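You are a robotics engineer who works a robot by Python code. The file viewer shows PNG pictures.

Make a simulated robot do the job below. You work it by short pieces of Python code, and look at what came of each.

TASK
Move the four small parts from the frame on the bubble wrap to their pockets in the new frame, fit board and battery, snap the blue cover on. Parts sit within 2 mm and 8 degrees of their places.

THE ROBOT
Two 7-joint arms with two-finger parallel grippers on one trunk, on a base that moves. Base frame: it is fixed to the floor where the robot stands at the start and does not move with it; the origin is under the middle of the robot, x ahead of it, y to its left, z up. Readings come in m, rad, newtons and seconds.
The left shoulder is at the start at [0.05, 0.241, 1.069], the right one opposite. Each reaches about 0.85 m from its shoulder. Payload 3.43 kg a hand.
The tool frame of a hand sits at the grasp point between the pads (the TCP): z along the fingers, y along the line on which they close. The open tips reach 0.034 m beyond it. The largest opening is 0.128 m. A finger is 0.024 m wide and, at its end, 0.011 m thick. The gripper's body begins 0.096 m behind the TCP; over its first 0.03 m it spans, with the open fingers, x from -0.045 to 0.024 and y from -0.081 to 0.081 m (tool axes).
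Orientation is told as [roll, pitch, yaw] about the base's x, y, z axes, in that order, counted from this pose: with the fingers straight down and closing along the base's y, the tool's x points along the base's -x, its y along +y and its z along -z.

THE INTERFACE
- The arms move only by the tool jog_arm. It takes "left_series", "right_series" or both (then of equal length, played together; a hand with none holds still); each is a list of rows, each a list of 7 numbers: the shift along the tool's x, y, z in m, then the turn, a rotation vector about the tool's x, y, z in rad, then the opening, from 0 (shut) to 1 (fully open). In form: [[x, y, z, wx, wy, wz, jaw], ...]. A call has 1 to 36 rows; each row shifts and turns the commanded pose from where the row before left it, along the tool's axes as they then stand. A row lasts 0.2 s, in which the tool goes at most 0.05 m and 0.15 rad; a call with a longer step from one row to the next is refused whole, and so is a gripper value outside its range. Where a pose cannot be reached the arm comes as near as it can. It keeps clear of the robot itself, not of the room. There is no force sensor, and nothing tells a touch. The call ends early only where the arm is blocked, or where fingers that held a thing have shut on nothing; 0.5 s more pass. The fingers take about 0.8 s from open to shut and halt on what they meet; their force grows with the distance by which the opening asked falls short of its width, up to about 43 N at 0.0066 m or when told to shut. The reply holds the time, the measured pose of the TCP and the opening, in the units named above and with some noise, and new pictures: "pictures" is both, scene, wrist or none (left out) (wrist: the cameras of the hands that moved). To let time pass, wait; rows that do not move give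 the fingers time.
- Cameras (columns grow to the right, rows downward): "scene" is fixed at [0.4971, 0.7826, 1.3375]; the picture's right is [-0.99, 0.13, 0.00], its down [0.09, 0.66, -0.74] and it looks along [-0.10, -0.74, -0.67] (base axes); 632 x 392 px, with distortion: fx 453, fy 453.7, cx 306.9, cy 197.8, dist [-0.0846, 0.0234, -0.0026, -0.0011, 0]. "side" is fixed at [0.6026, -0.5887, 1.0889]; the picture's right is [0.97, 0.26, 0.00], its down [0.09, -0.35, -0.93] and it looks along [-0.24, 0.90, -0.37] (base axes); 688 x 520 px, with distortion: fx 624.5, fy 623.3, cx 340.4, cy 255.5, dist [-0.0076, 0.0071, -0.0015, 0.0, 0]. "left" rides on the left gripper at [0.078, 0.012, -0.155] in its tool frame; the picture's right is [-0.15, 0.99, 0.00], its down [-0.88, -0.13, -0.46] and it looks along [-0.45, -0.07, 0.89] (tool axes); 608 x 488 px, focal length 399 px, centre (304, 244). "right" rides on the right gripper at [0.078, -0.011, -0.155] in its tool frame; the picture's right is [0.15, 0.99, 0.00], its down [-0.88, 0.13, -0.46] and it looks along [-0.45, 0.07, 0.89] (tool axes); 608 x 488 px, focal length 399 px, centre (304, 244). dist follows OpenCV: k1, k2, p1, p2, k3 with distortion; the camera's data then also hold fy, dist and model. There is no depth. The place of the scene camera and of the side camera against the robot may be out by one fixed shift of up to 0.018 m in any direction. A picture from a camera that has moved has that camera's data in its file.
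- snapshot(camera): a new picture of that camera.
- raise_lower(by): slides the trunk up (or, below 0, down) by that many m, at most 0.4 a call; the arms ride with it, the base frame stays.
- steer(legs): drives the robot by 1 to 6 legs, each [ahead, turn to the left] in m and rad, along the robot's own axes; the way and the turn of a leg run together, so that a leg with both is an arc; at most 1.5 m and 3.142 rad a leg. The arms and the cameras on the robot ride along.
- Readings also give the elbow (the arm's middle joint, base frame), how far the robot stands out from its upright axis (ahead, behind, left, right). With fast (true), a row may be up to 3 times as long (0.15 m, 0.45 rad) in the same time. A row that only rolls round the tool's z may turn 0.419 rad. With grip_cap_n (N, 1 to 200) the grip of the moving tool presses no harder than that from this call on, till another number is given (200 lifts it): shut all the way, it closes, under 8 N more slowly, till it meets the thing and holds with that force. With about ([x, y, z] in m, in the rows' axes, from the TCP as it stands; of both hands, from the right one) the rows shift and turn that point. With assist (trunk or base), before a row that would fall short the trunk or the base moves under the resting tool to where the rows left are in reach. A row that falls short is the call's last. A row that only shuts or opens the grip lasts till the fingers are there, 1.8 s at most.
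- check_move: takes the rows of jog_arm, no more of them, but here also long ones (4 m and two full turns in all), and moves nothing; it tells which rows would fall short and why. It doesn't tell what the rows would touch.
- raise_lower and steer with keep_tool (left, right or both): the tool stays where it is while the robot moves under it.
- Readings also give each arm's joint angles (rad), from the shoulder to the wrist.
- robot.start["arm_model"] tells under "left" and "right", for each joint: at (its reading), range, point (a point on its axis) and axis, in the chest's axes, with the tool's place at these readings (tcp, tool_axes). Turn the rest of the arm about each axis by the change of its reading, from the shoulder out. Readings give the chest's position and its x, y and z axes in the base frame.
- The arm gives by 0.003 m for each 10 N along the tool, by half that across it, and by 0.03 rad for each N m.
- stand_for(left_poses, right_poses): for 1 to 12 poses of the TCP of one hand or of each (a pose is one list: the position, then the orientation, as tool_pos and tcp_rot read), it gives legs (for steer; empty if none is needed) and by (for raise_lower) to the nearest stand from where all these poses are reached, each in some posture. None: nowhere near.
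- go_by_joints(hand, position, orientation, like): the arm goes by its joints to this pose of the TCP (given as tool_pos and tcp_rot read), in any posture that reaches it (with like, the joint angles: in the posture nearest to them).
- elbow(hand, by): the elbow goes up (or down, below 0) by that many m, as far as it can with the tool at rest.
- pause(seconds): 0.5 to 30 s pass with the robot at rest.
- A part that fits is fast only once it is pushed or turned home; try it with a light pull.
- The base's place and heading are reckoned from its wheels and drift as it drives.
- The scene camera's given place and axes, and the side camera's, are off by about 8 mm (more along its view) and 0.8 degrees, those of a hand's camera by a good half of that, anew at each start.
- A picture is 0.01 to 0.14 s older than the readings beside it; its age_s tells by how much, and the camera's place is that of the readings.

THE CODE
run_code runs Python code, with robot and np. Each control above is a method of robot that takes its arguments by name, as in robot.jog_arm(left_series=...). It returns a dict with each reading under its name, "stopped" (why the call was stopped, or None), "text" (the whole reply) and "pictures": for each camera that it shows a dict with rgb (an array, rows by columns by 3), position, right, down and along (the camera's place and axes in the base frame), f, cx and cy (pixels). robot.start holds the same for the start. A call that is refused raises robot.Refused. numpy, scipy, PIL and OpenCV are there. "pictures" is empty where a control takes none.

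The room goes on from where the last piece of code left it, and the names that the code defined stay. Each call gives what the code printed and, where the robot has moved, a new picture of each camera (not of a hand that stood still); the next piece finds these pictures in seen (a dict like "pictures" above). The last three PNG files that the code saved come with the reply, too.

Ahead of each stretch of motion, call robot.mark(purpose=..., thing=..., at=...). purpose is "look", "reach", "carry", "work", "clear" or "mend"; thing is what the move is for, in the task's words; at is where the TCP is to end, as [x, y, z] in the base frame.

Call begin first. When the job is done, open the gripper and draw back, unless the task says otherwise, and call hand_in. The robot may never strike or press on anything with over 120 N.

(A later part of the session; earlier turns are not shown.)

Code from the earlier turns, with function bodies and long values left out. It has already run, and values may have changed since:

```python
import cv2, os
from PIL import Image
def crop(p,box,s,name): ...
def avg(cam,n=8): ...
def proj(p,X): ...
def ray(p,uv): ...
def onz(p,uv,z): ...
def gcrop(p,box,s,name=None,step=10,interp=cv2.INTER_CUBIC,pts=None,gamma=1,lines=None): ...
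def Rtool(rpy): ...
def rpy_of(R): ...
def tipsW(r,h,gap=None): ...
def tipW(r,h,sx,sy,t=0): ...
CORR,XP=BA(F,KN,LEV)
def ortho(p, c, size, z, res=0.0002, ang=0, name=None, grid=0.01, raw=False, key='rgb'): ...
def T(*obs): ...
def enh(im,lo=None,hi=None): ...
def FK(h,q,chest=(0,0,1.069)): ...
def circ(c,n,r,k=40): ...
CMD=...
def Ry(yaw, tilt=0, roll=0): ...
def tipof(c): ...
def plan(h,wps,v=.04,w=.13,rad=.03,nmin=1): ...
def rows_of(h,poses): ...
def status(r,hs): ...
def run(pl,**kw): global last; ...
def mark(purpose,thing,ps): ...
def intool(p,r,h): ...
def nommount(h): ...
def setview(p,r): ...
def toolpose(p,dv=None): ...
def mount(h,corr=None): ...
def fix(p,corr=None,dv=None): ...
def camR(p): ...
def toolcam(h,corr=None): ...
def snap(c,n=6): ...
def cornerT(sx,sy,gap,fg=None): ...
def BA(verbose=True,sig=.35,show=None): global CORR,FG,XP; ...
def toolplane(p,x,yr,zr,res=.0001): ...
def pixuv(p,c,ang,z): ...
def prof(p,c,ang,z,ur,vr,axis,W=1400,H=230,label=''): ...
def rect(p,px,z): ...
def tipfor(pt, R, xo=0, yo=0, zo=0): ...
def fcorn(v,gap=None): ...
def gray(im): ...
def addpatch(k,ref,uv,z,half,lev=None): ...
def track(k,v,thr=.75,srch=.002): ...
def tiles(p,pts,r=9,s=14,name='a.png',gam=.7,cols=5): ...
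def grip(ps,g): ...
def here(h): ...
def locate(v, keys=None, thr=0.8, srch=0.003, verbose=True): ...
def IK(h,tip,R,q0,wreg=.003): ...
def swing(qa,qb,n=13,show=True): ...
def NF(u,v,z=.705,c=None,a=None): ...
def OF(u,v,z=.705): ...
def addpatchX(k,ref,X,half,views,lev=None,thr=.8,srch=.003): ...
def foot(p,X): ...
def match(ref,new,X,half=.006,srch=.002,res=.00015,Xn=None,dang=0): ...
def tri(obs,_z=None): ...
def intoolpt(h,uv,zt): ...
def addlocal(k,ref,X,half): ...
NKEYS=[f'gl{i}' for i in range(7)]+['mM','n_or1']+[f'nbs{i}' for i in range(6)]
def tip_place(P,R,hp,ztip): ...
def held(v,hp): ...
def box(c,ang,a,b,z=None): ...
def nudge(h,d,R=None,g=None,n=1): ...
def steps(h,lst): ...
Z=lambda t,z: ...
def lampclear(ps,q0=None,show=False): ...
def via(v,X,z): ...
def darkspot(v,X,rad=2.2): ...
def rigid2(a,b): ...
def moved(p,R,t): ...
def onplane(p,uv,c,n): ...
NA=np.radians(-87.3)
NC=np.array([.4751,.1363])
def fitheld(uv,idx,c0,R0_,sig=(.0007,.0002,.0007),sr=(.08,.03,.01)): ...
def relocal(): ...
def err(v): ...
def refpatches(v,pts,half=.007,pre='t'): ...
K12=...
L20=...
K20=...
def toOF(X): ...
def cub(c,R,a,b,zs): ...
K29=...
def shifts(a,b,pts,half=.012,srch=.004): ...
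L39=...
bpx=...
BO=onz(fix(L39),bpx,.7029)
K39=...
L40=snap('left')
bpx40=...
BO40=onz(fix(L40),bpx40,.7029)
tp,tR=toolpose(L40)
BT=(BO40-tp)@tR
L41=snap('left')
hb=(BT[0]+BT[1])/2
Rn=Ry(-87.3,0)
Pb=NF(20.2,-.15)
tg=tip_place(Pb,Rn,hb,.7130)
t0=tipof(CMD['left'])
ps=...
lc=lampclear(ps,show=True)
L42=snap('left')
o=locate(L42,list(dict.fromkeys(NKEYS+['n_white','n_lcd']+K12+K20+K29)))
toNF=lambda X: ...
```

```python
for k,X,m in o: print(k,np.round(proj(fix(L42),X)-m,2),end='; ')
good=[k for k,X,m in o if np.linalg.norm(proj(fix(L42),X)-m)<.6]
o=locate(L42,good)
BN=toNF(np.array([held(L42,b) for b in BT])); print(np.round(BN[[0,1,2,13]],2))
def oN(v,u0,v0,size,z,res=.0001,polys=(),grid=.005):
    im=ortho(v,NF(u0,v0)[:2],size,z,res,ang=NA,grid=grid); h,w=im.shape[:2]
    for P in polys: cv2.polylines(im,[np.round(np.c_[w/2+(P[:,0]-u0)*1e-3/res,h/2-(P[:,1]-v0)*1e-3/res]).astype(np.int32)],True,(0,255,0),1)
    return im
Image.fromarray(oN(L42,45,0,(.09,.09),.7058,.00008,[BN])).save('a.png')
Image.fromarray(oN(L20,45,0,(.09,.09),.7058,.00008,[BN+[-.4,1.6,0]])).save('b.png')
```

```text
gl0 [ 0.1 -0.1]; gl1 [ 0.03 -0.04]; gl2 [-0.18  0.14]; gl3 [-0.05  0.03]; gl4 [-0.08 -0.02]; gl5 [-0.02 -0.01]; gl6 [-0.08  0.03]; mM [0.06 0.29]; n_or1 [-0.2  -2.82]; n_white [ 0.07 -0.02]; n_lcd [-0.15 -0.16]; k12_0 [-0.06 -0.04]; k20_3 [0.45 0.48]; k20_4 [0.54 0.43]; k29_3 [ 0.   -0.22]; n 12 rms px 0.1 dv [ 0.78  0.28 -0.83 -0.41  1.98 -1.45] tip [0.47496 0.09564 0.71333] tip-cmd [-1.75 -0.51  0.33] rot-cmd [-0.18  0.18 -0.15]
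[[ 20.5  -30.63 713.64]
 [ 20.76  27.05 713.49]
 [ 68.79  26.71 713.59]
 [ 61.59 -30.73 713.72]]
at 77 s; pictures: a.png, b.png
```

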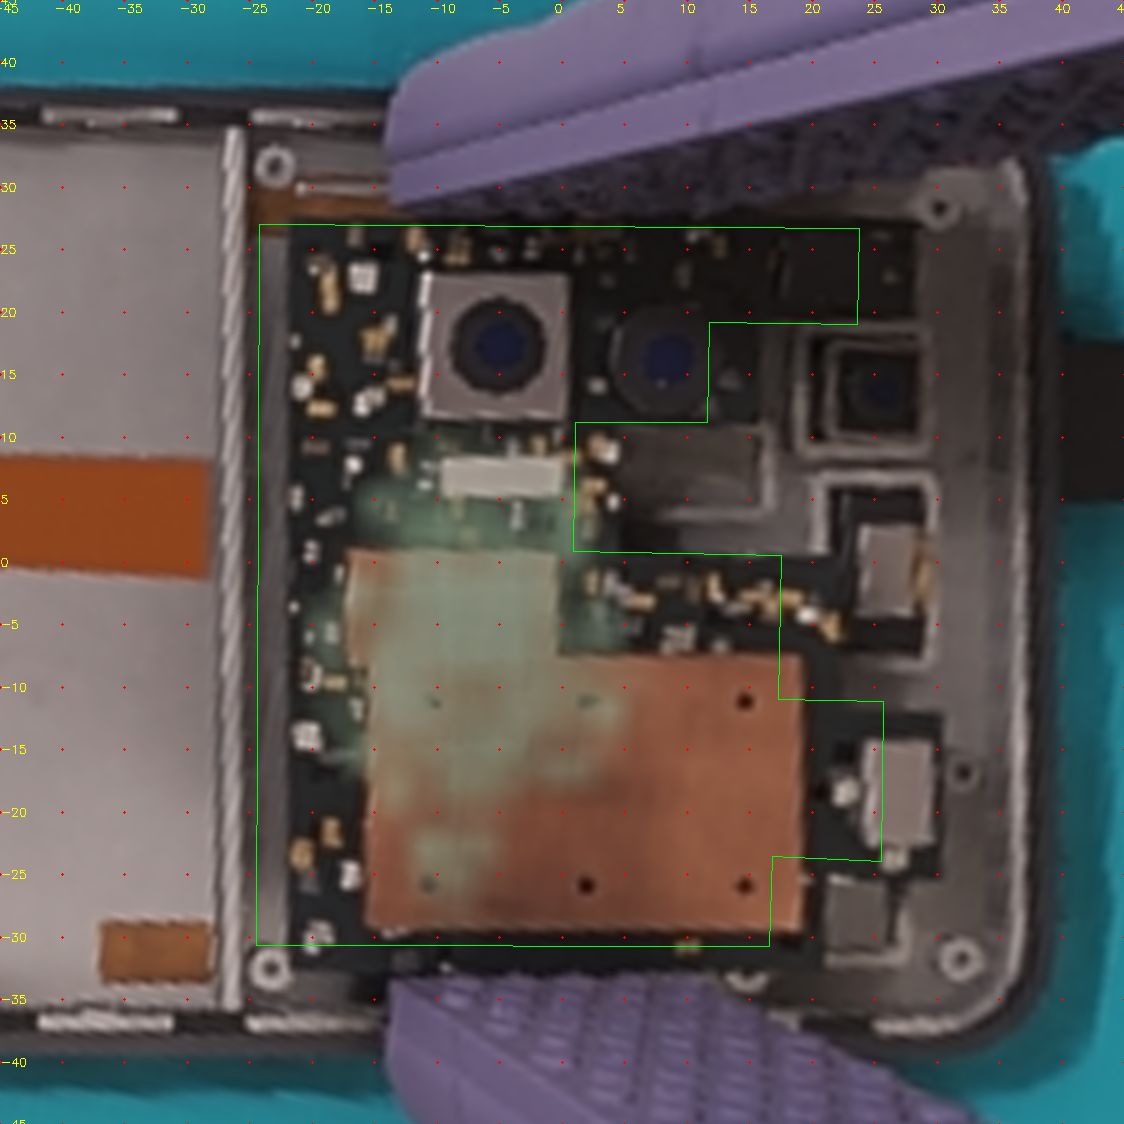

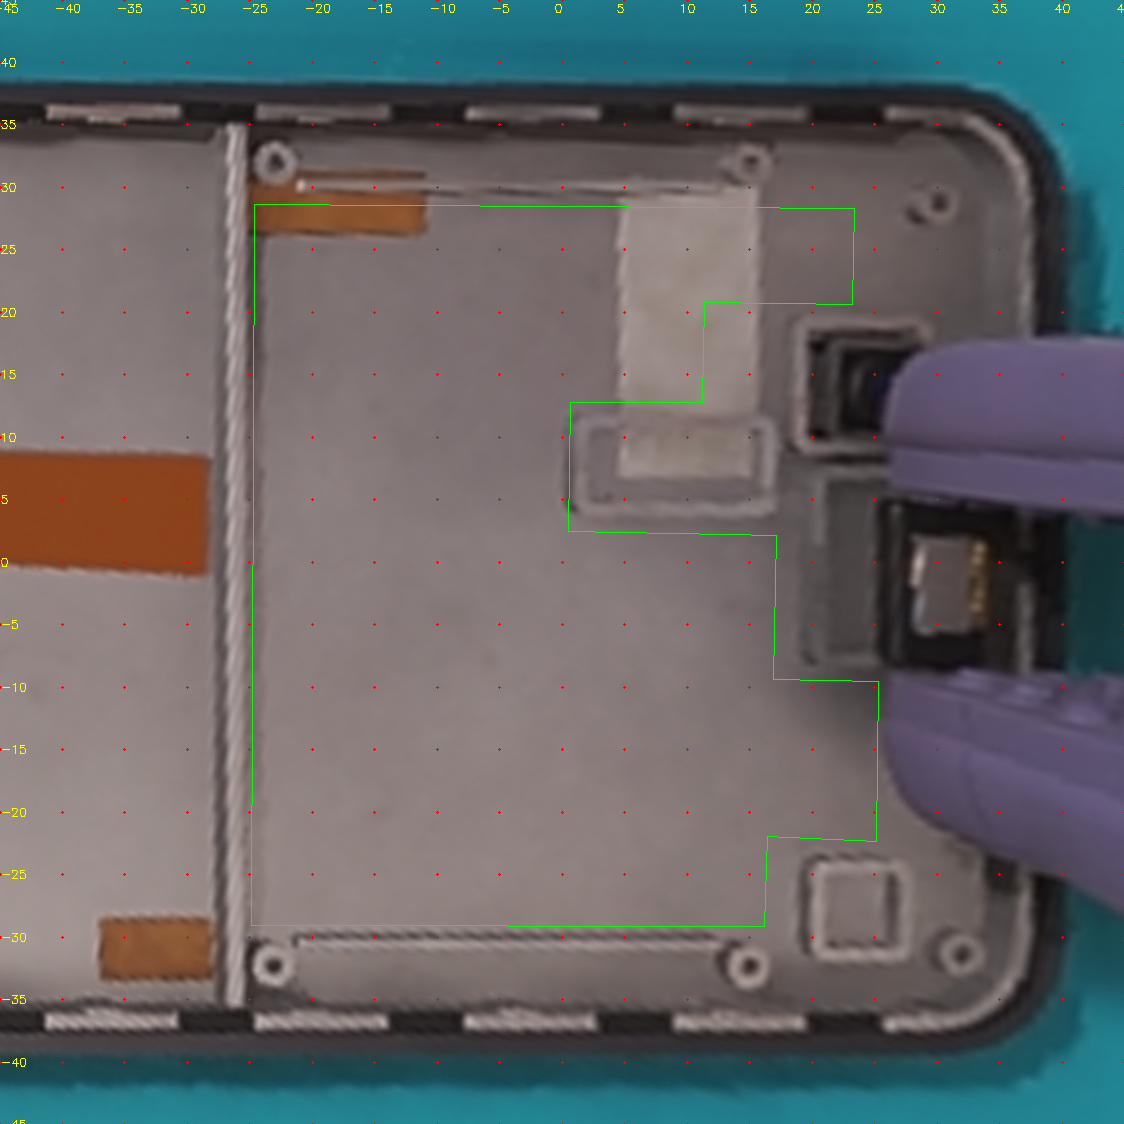

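```python
K42=[x[0] for x in o]+refpatches(L42,[onz(fix(L42),np.array(u,float),z) for u,z in [((293,100),.7047),((231,160),.7047),((202,88),.708),((360,100),.708),((372,100),.703),((262,338),.7017)]],pre='k42_')
def dNF(du,dv,dz): return np.array([np.cos(NA)*du-np.sin(NA)*dv,np.sin(NA)*du+np.cos(NA)*dv,dz])
Rn2=Ry(-87.08,0)
ps=nudge('left',dNF(-.65,1.35,-2.4),R=Rn2,n=2)
mark('carry','board',ps); run({'left':ps})
L43=snap('left'); o=locate(L43,K42)
BN=toNF(np.array([held(L43,b) for b in BT])); print(np.round(BN[[0,1,2,13]],2))
Image.fromarray(oN(L43,45,0,(.09,.09),.7058,.00008,[BN])).save('a.png')
```

```text
left t 77.3 tip cmd [0.478  0.0969 0.7106] read-cmd mm [-1.  -0.6  1.2] rot err deg [-0.23  0.1  -0.12] gap 0.0578 stopped None
n 16 rms px 0.11 dv [ 0.41  0.42 -0.41 -0.34  0.79 -0.94] tip [0.47727 0.0966  0.71118] tip-cmd [-0.76 -0.26  0.58] rot-cmd [-0.23  0.17 -0.28]
[[ 19.69 -28.31 711.47]
 [ 19.85  29.37 711.32]
 [ 67.89  29.11 711.45]
 [ 60.78 -28.34 711.59]]
at 77 s; pictures: scene, side, a.png
```

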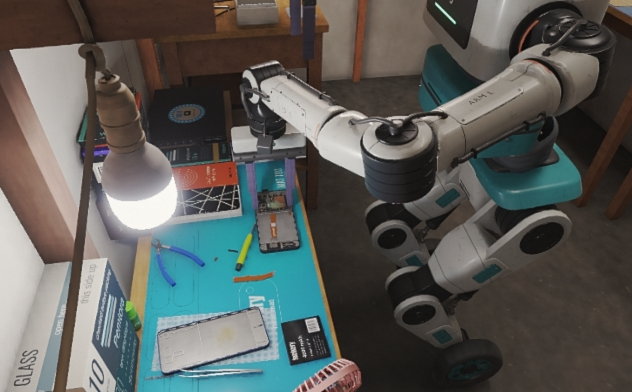

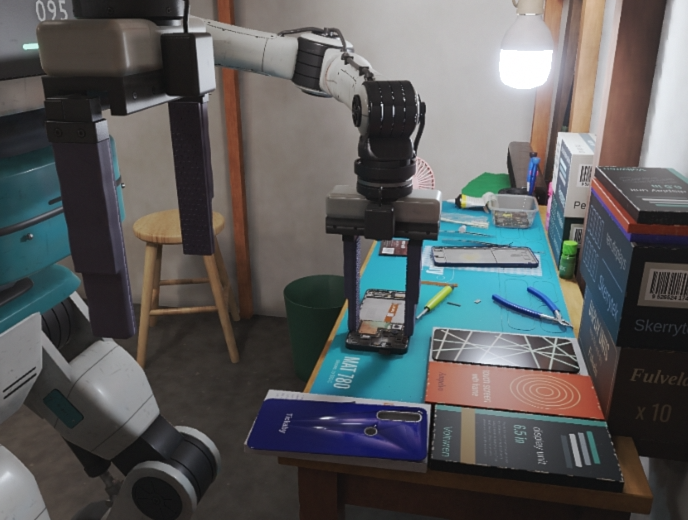

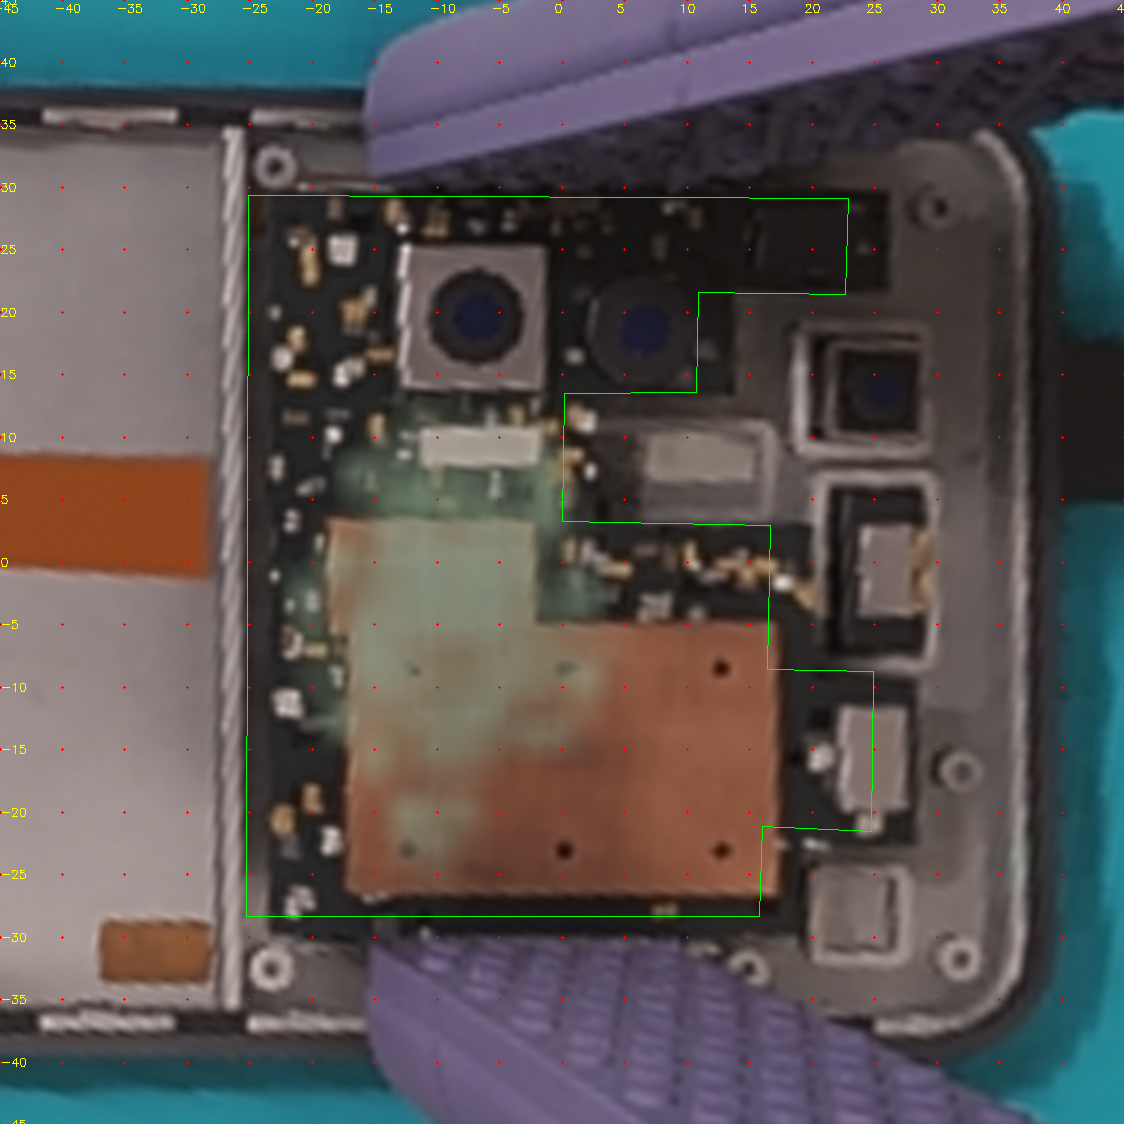

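```python
ps=nudge('left',dNF(.15,-.6,-.7),n=1)
mark('carry','board',ps); run({'left':ps})
L44=snap('left'); o=locate(L44,K42)
BN=toNF(np.array([held(L44,b) for b in BT])); print(np.round(BN[[0,1,2,13]],2))
Image.fromarray(oN(L44,45,0,(.09,.09),.7058,.00008,[BN])).save('a.png')
```

```text
left t 77.8 tip cmd [0.4774 0.0967 0.7099] read-cmd mm [-0.6 -1.1  0.8] rot err deg [-0.23  0.05 -0.12] gap 0.0578 stopped None
n 16 rms px 0.1 dv [ 0.17  0.7  -0.19 -0.59  0.35 -2.02] tip [0.47645 0.09644 0.71032] tip-cmd [-0.99 -0.24  0.42] rot-cmd [-0.25  0.09 -0.31]
[[ 19.8  -29.13 710.56]
 [ 19.99  28.55 710.49]
 [ 68.02  28.26 710.64]
 [ 60.89 -29.18 710.69]]
at 78 s; pictures: scene, side, a.png
```

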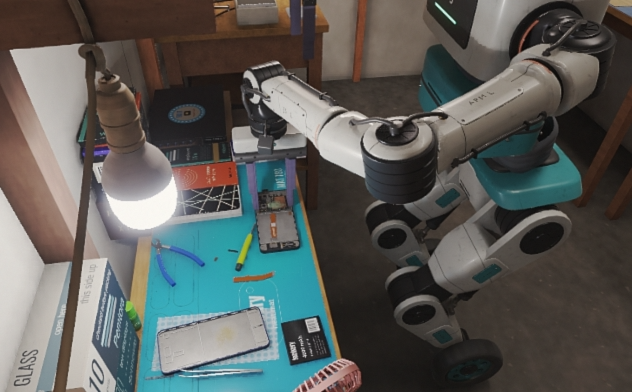

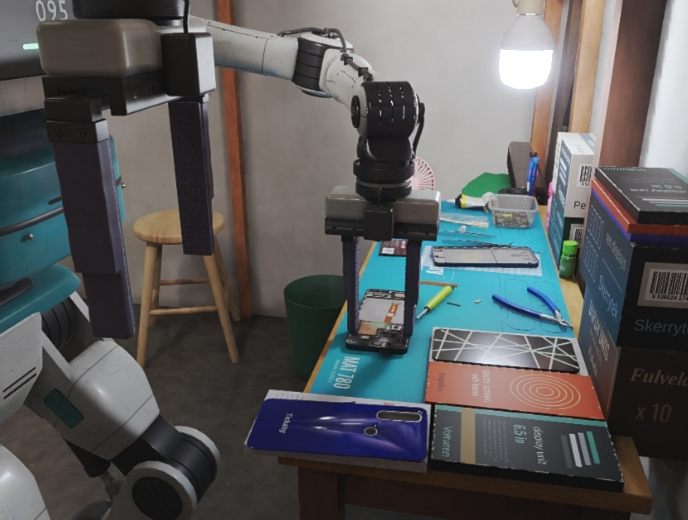

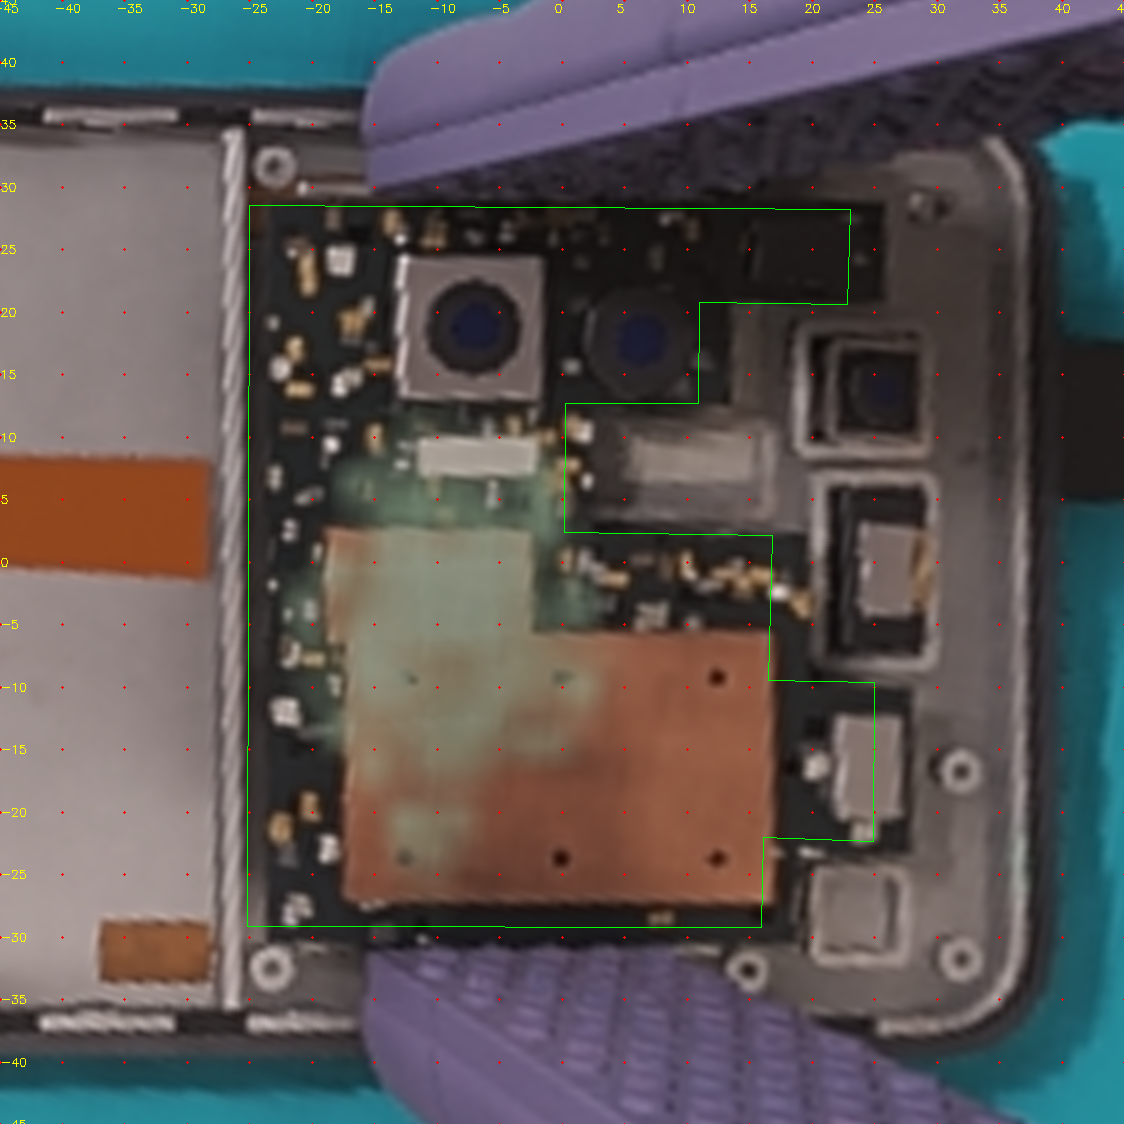

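```python
ps=grip(here('left'),.0625)[1:]
mark('carry','board',ps); run({'left':ps})
L45=snap('left'); D45=snap('side'); S45=snap('scene'); o=locate(L45,K42)
Image.fromarray(oN(L45,45,0,(.09,.09),.7059,.00008,[BN])).save('a.png')
gcrop(D45,(335,280,435,370),10,'b.png')
```

```text
left t 78.6 tip cmd [0.4774 0.0967 0.7099] read-cmd mm [-0.7 -1.1  0.8] rot err deg [-0.17  0.05 -0.07] gap 0.0629 stopped None
n 16 rms px 0.09 dv [-0.46  0.97  0.38 -0.76  0.56 -0.58] tip [0.47634 0.09646 0.71039] tip-cmd [-1.1  -0.22  0.49] rot-cmd [-0.25  0.09 -0.03]
at 79 s; pictures: scene, left, side, a.png, b.png
```

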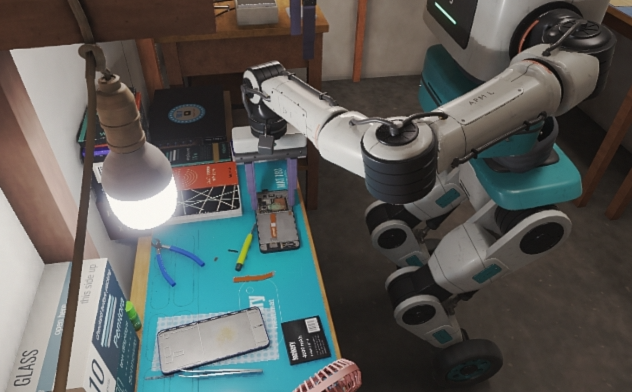

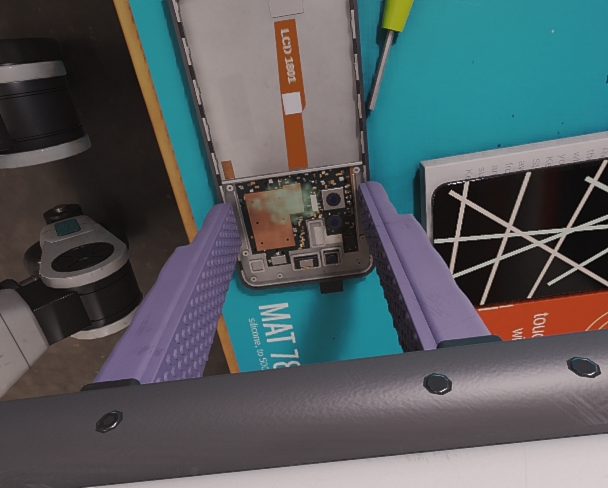

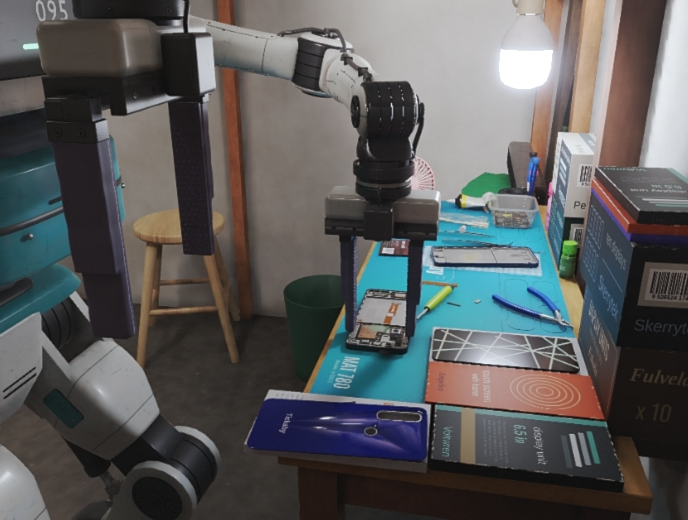

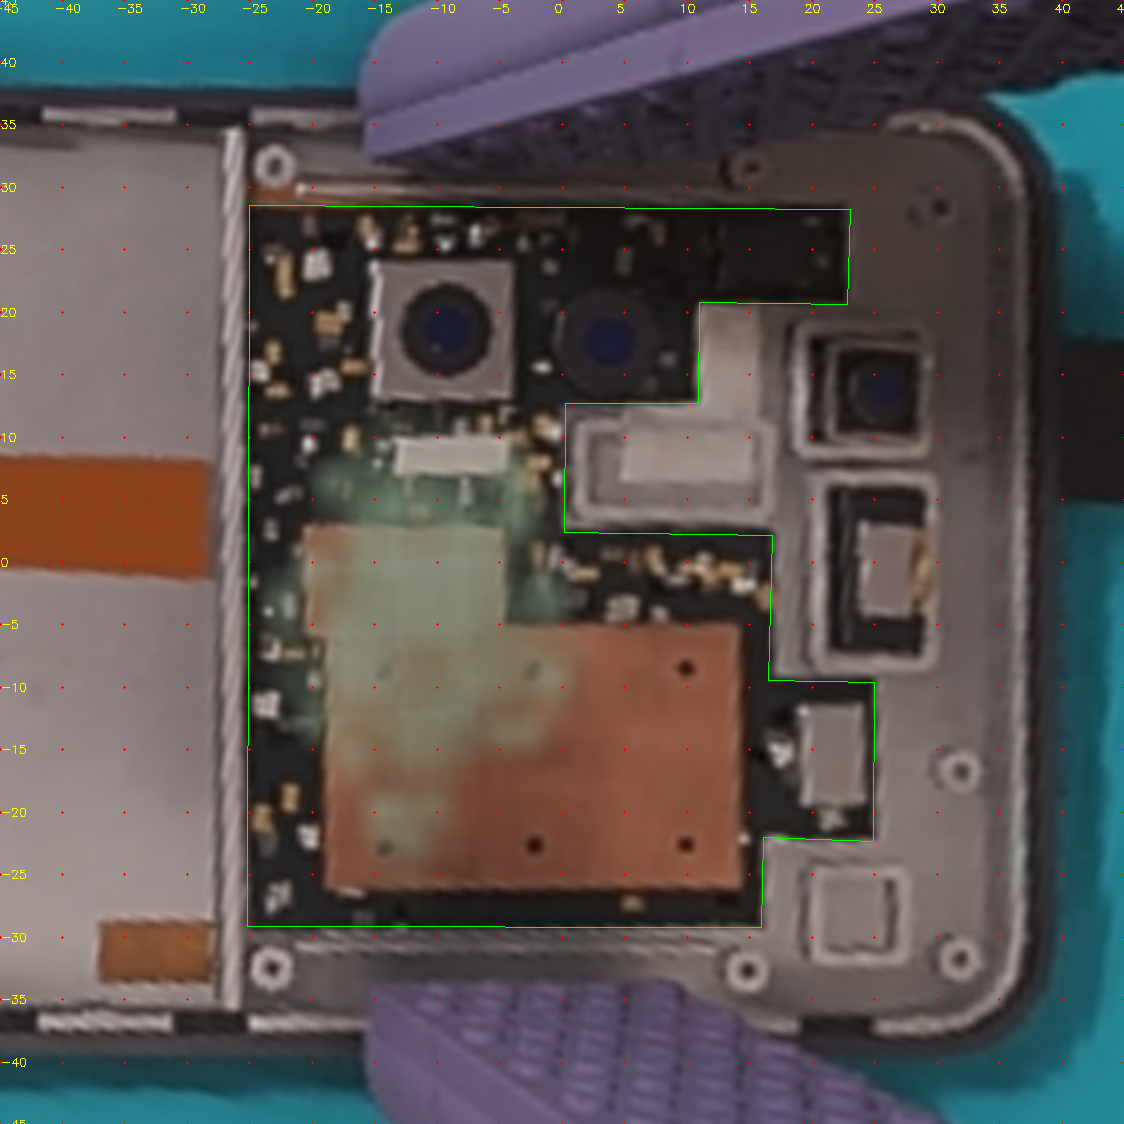

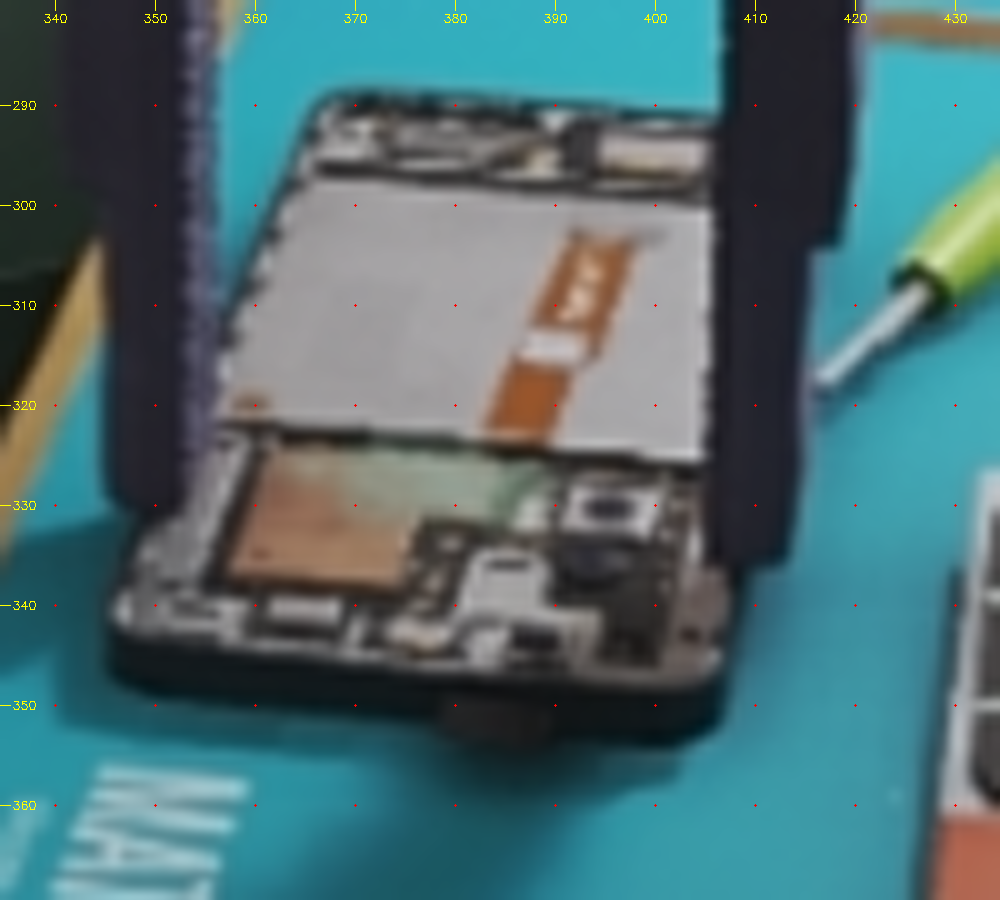

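```python
e=err(L45); t0=tipof(CMD['left']); P=NF(39,-6.5,0)-Z(e,0)
ps=steps('left',[(Z(t0,.7135),None,.058),(Z((t0+P)/2,.7145),None,.036),(Z(P,.7135),None,.014),(Z(P,.7120),None,.014),(Z(P,.7105),None,.014),(Z(P,.7090),None,.014),(Z(P,.7070),None,.014),(Z(P,.7048),None,.014)])
mark('work','board',ps); run({'left':ps},grip_cap_n=12)
L46=snap('left'); D46=snap('side'); o=locate(L46,K42)
print(np.round(toNF(fcorn(L46)),1))
Image.fromarray(oN(L46,45,0,(.09,.09),.7059,.00008,[BN])).save('a.png')
shifts(D45,D46,[NF(-10,5),NF(80,-30,.707),NF(-70,-30,.707)],half=.01)
```

```text
left t 80.8 tip cmd [0.4715 0.0973 0.7048] read-cmd mm [-3.8 -1.5  5.2] rot err deg [-0.27  0.85 -0.01] gap 0.0345 stopped None
n 8 rms px 0.08 dv [ 0.03  0.38 -0.07 -0.17  0.13 -1.69] tip [0.46746 0.09529 0.70946] tip-cmd [-4.08 -1.97  4.66] rot-cmd [-0.31  0.81 -0.17]
[[ 52.4 -27.5 709.8]
 [ 52.4   8.4 709.3]
 [ 28.9 -27.5 709.7]
 [ 28.8   8.3 709.2]]
[nan nan] 0.0 | [nan nan] 0.0 | [-3.97  1.1 ] 0.42 |
at 82 s; pictures: scene, left, side, a.png
```

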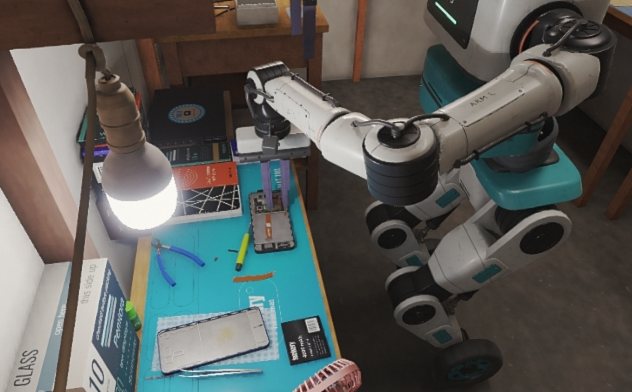

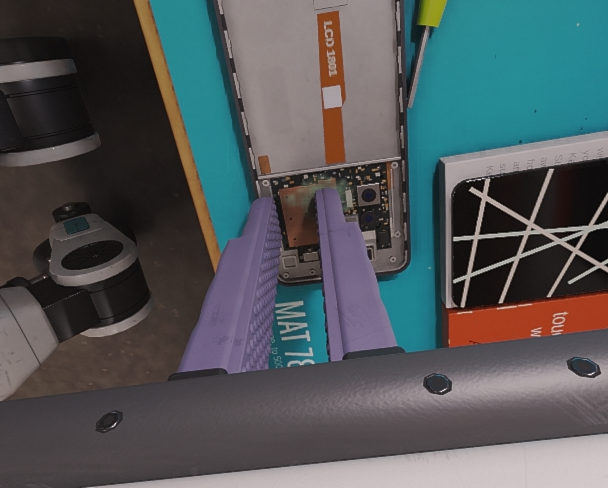

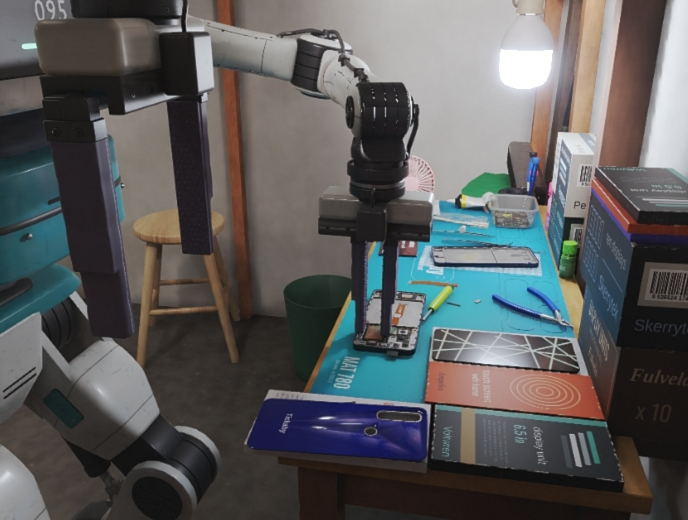

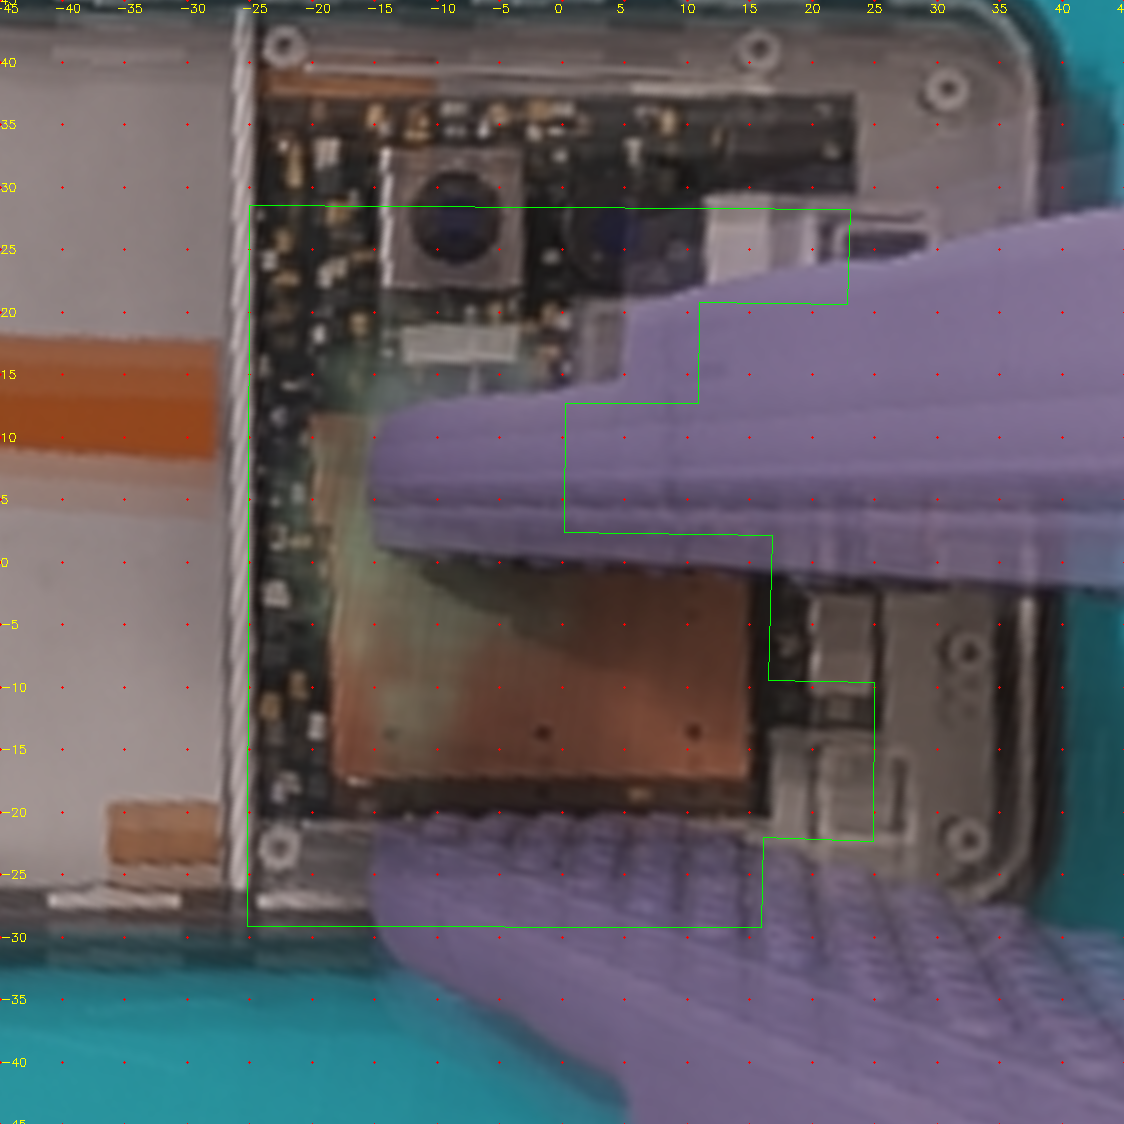

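```python
L47=snap('left'); D47=snap('side'); S47=snap('scene')
FIXK=[k for k in K42 if k.startswith('gl') or k in('mM','k42_5')]
print({k:np.round(toNF(XP[k]),1).tolist() for k in K42})
o=locate(L47,FIXK,srch=.006)
Image.fromarray(np.vstack([oN(L47,20,5,(.15,.09),.7059,.00014,grid=.01),oN(L45,20,5,(.15,.09),.7059,.00014,grid=.01)])).save('a.png')
gcrop(D47,(335,270,475,370),8,'b.png')
gcrop(S47,(220,180,320,280),8,'c.png')
r=robot.snapshot(camera='left'); print(r['text'])
```

```text
{'gl0': [41.8, 81.2, 715.5], 'gl1': [63.3, 78.5, 715.5], 'gl2': [86.0, 75.4, 715.5], 'gl3': [78.2, 99.9, 715.5], 'gl4': [62.6, 104.3, 715.5], 'gl5': [67.4, 133.7, 715.5], 'gl6': [78.8, 129.1, 715.5], 'mM': [103.3, -24.6, 701.7], 'n_white': [-13.5, 5.3, 705.5], 'n_lcd': [-44.8, 7.1, 705.5], 'k12_0': [-14.0, 4.0, 705.5], 'k29_3': [68.0, 6.0, 706.5], 'k42_0': [-13.6, 4.7, 704.7], 'k42_1': [9.7, -30.6, 704.7], 'k42_2': [-25.5, -35.0, 708.0], 'k42_3': [-9.2, 35.3, 708.0], 'k42_4': [-7.6, 41.5, 703.0], 'k42_5': [126.4, -39.1, 701.7]}
n 8 rms px 0.08 dv [ 0.02  0.56 -0.17 -0.06 -0.44 -1.44] tip [0.46737 0.09518 0.70935] tip-cmd [-4.17 -2.08  4.55] rot-cmd [-0.3   0.78 -0.17]
taken
at 82 s; pictures: a.png, b.png, c.png
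```

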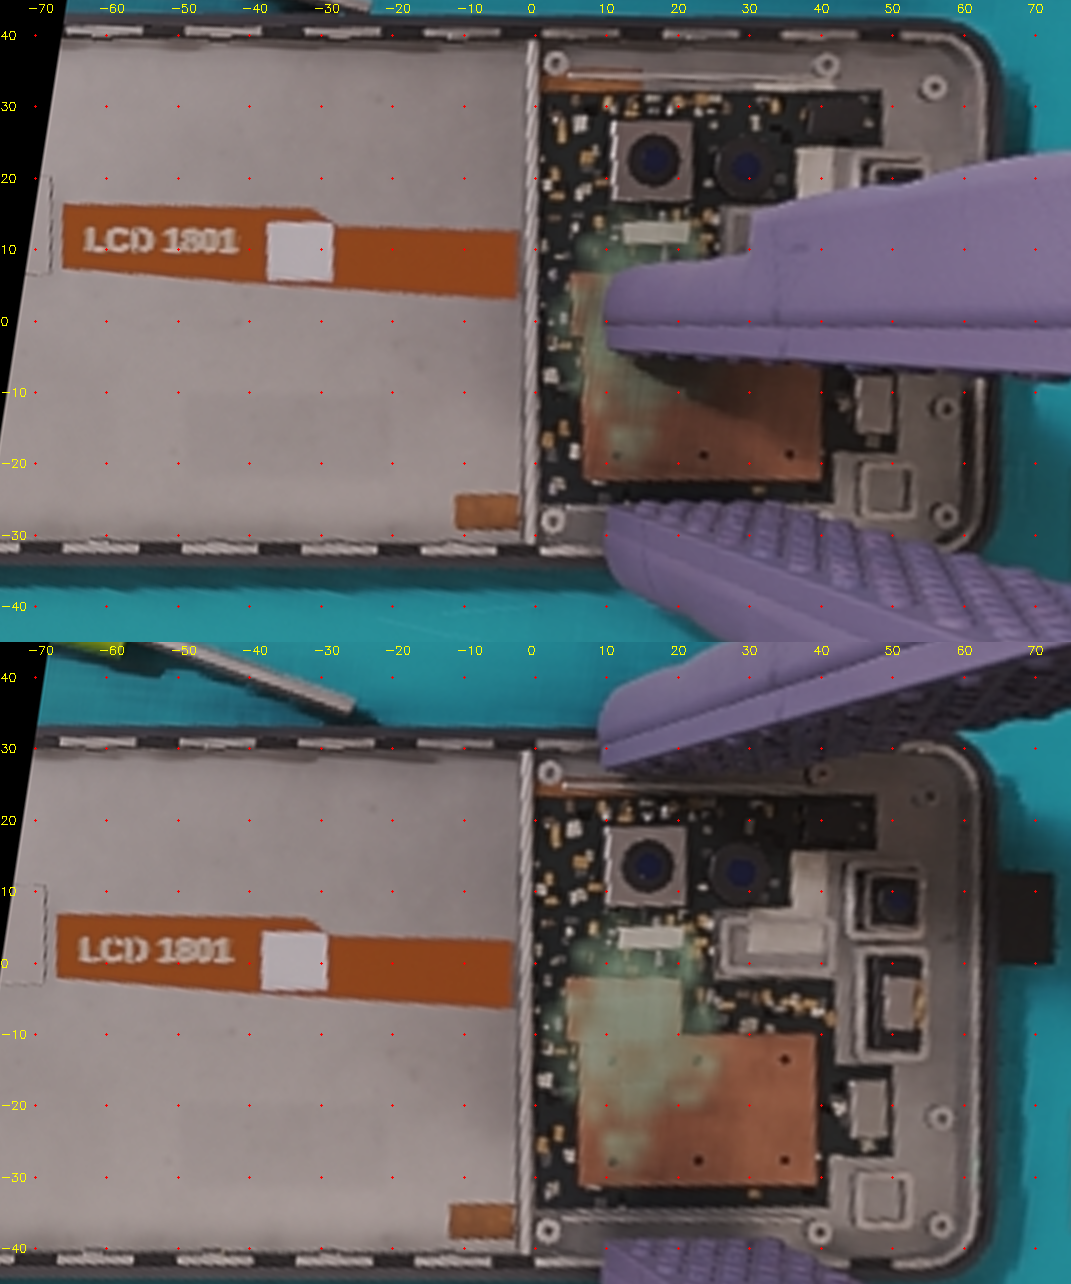

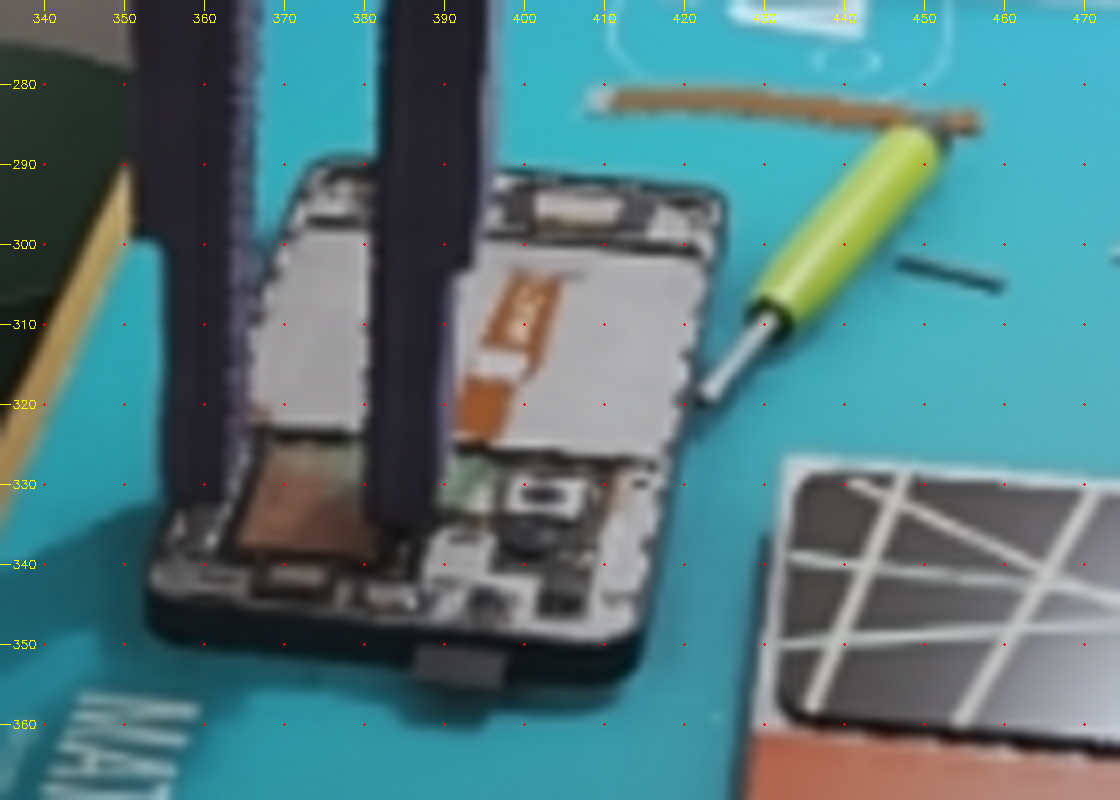

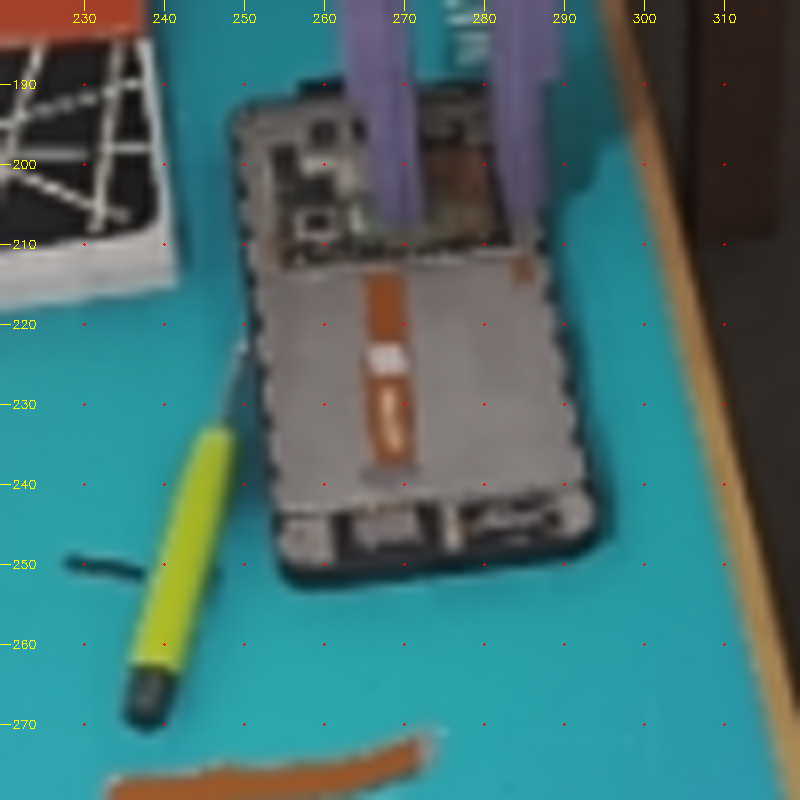

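```python
NC0,NA0=np.array(NC).copy(),NA
NC=NF(.7,9.4)[:2]
t0=tipof(CMD['left']); P=NF(39,-7.5,0)-Z(e,0)
ps=steps('left',[(Z(t0,.7100),None,.020),(Z(t0,.7135),None,.016),(Z((t0+P)/2,.7135),None,.014),(Z(P,.7120),None,.014)])
mark('mend','board',ps); run({'left':ps},grip_cap_n=200)
L48=snap('left'); D48=snap('side'); o=locate(L48,FIXK,srch=.004)
print(np.round(toNF(fcorn(L48)),1))
Image.fromarray(oN(L48,45,0,(.09,.09),.7059,.00008,[BN])).save('a.png')
```

```text
left t 83.5 tip cmd [0.48  0.097 0.712] read-cmd mm [0.5 0.2 0.5] rot err deg [-0.17 -0.01 -0.18] gap 0.0127 stopped None
n 7 rms px 0.04 dv [-0.25 -0.26 -0.5  -0.02  0.52 -1.12] tip [0.47944 0.09693 0.71225] tip-cmd [-0.53 -0.03  0.25] rot-cmd [-0.13  0.04 -0.25]
[[ 50.6 -13.9 712.3]
 [ 50.6   0.1 712.3]
 [ 27.1 -13.9 712.3]
 [ 27.1   0.1 712.3]]
at 83 s; pictures: scene, left, side, a.png
```

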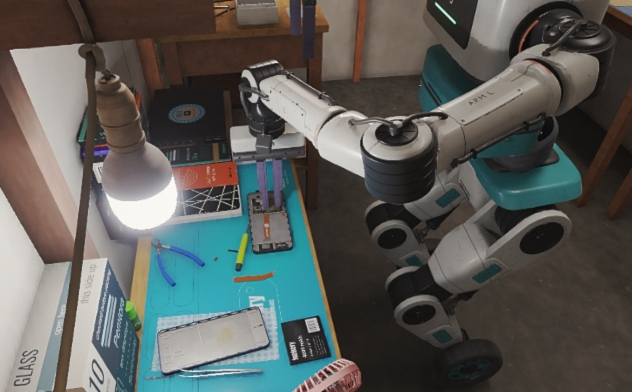

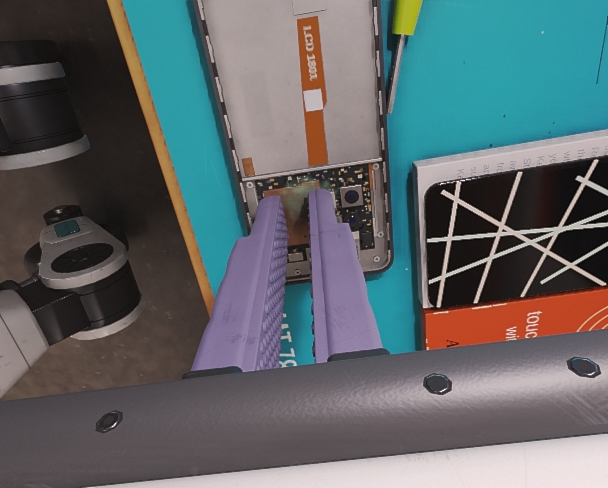

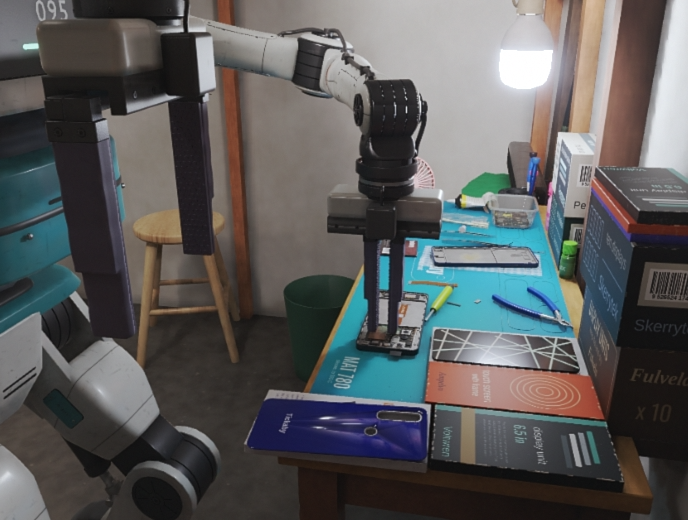

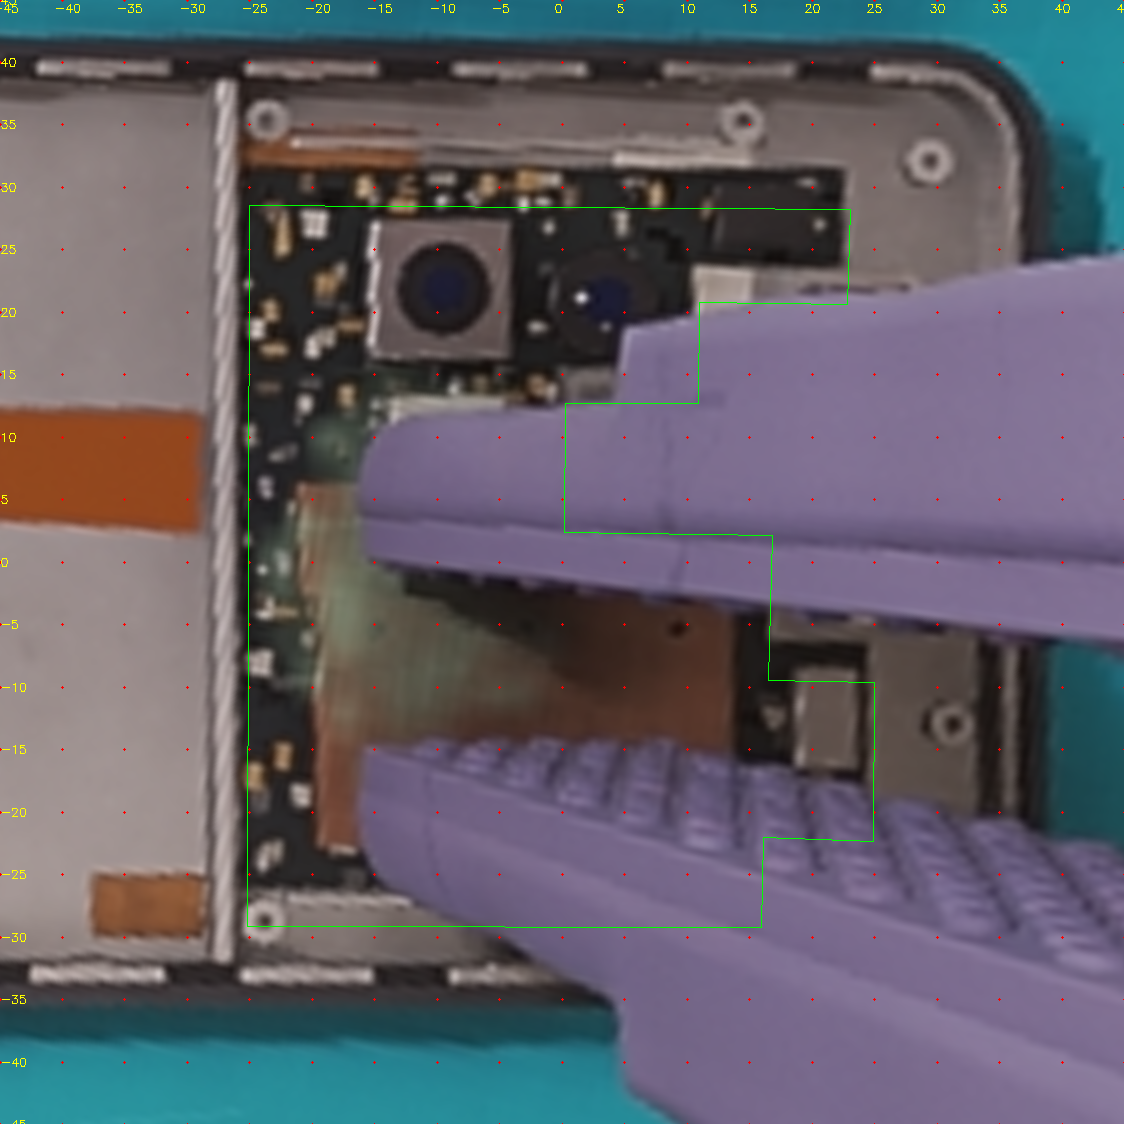

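```python
NC=NF(-.55,3.7)[:2]
t0=tipof(CMD['left']); P=t0+dNF(0,3.,0)*1e-3
ps=steps('left',[(Z(P,.7105),),(Z(P,.7090),),(Z(P,.7070),),(Z(P,.7052),)])
mark('work','board',ps); run({'left':ps})
L49=snap('left'); D49=snap('side'); S49=snap('scene'); o=locate(L49,FIXK,srch=.004)
print(np.round(toNF(fcorn(L49)),1))
Image.fromarray(oN(L49,45,0,(.09,.09),.7059,.00008,[BN])).save('a.png')
Image.fromarray(np.hstack([gcrop(L49,(360,0,440,130),7),gcrop(D49,(400,240,480,370),7)])).save('b.png')
```

```text
left t 84.4 tip cmd [0.483  0.0971 0.7052] read-cmd mm [-1.3 -1.5  4.3] rot err deg [-0.17 -0.01 -0.18] gap 0.0127 stopped None
n 7 rms px 0.05 dv [ 0.25  0.68 -0.43  0.02  0.2  -1.18] tip [0.48224 0.09616 0.70821] tip-cmd [-0.72 -0.94  3.01] rot-cmd [-0.11 -0.01 -0.26]
[[ 52.  -14.9 708.3]
 [ 52.   -0.9 708.3]
 [ 28.5 -14.9 708.2]
 [ 28.5  -0.8 708.2]]
at 84 s; pictures: scene, left, side, a.png, b.png
```

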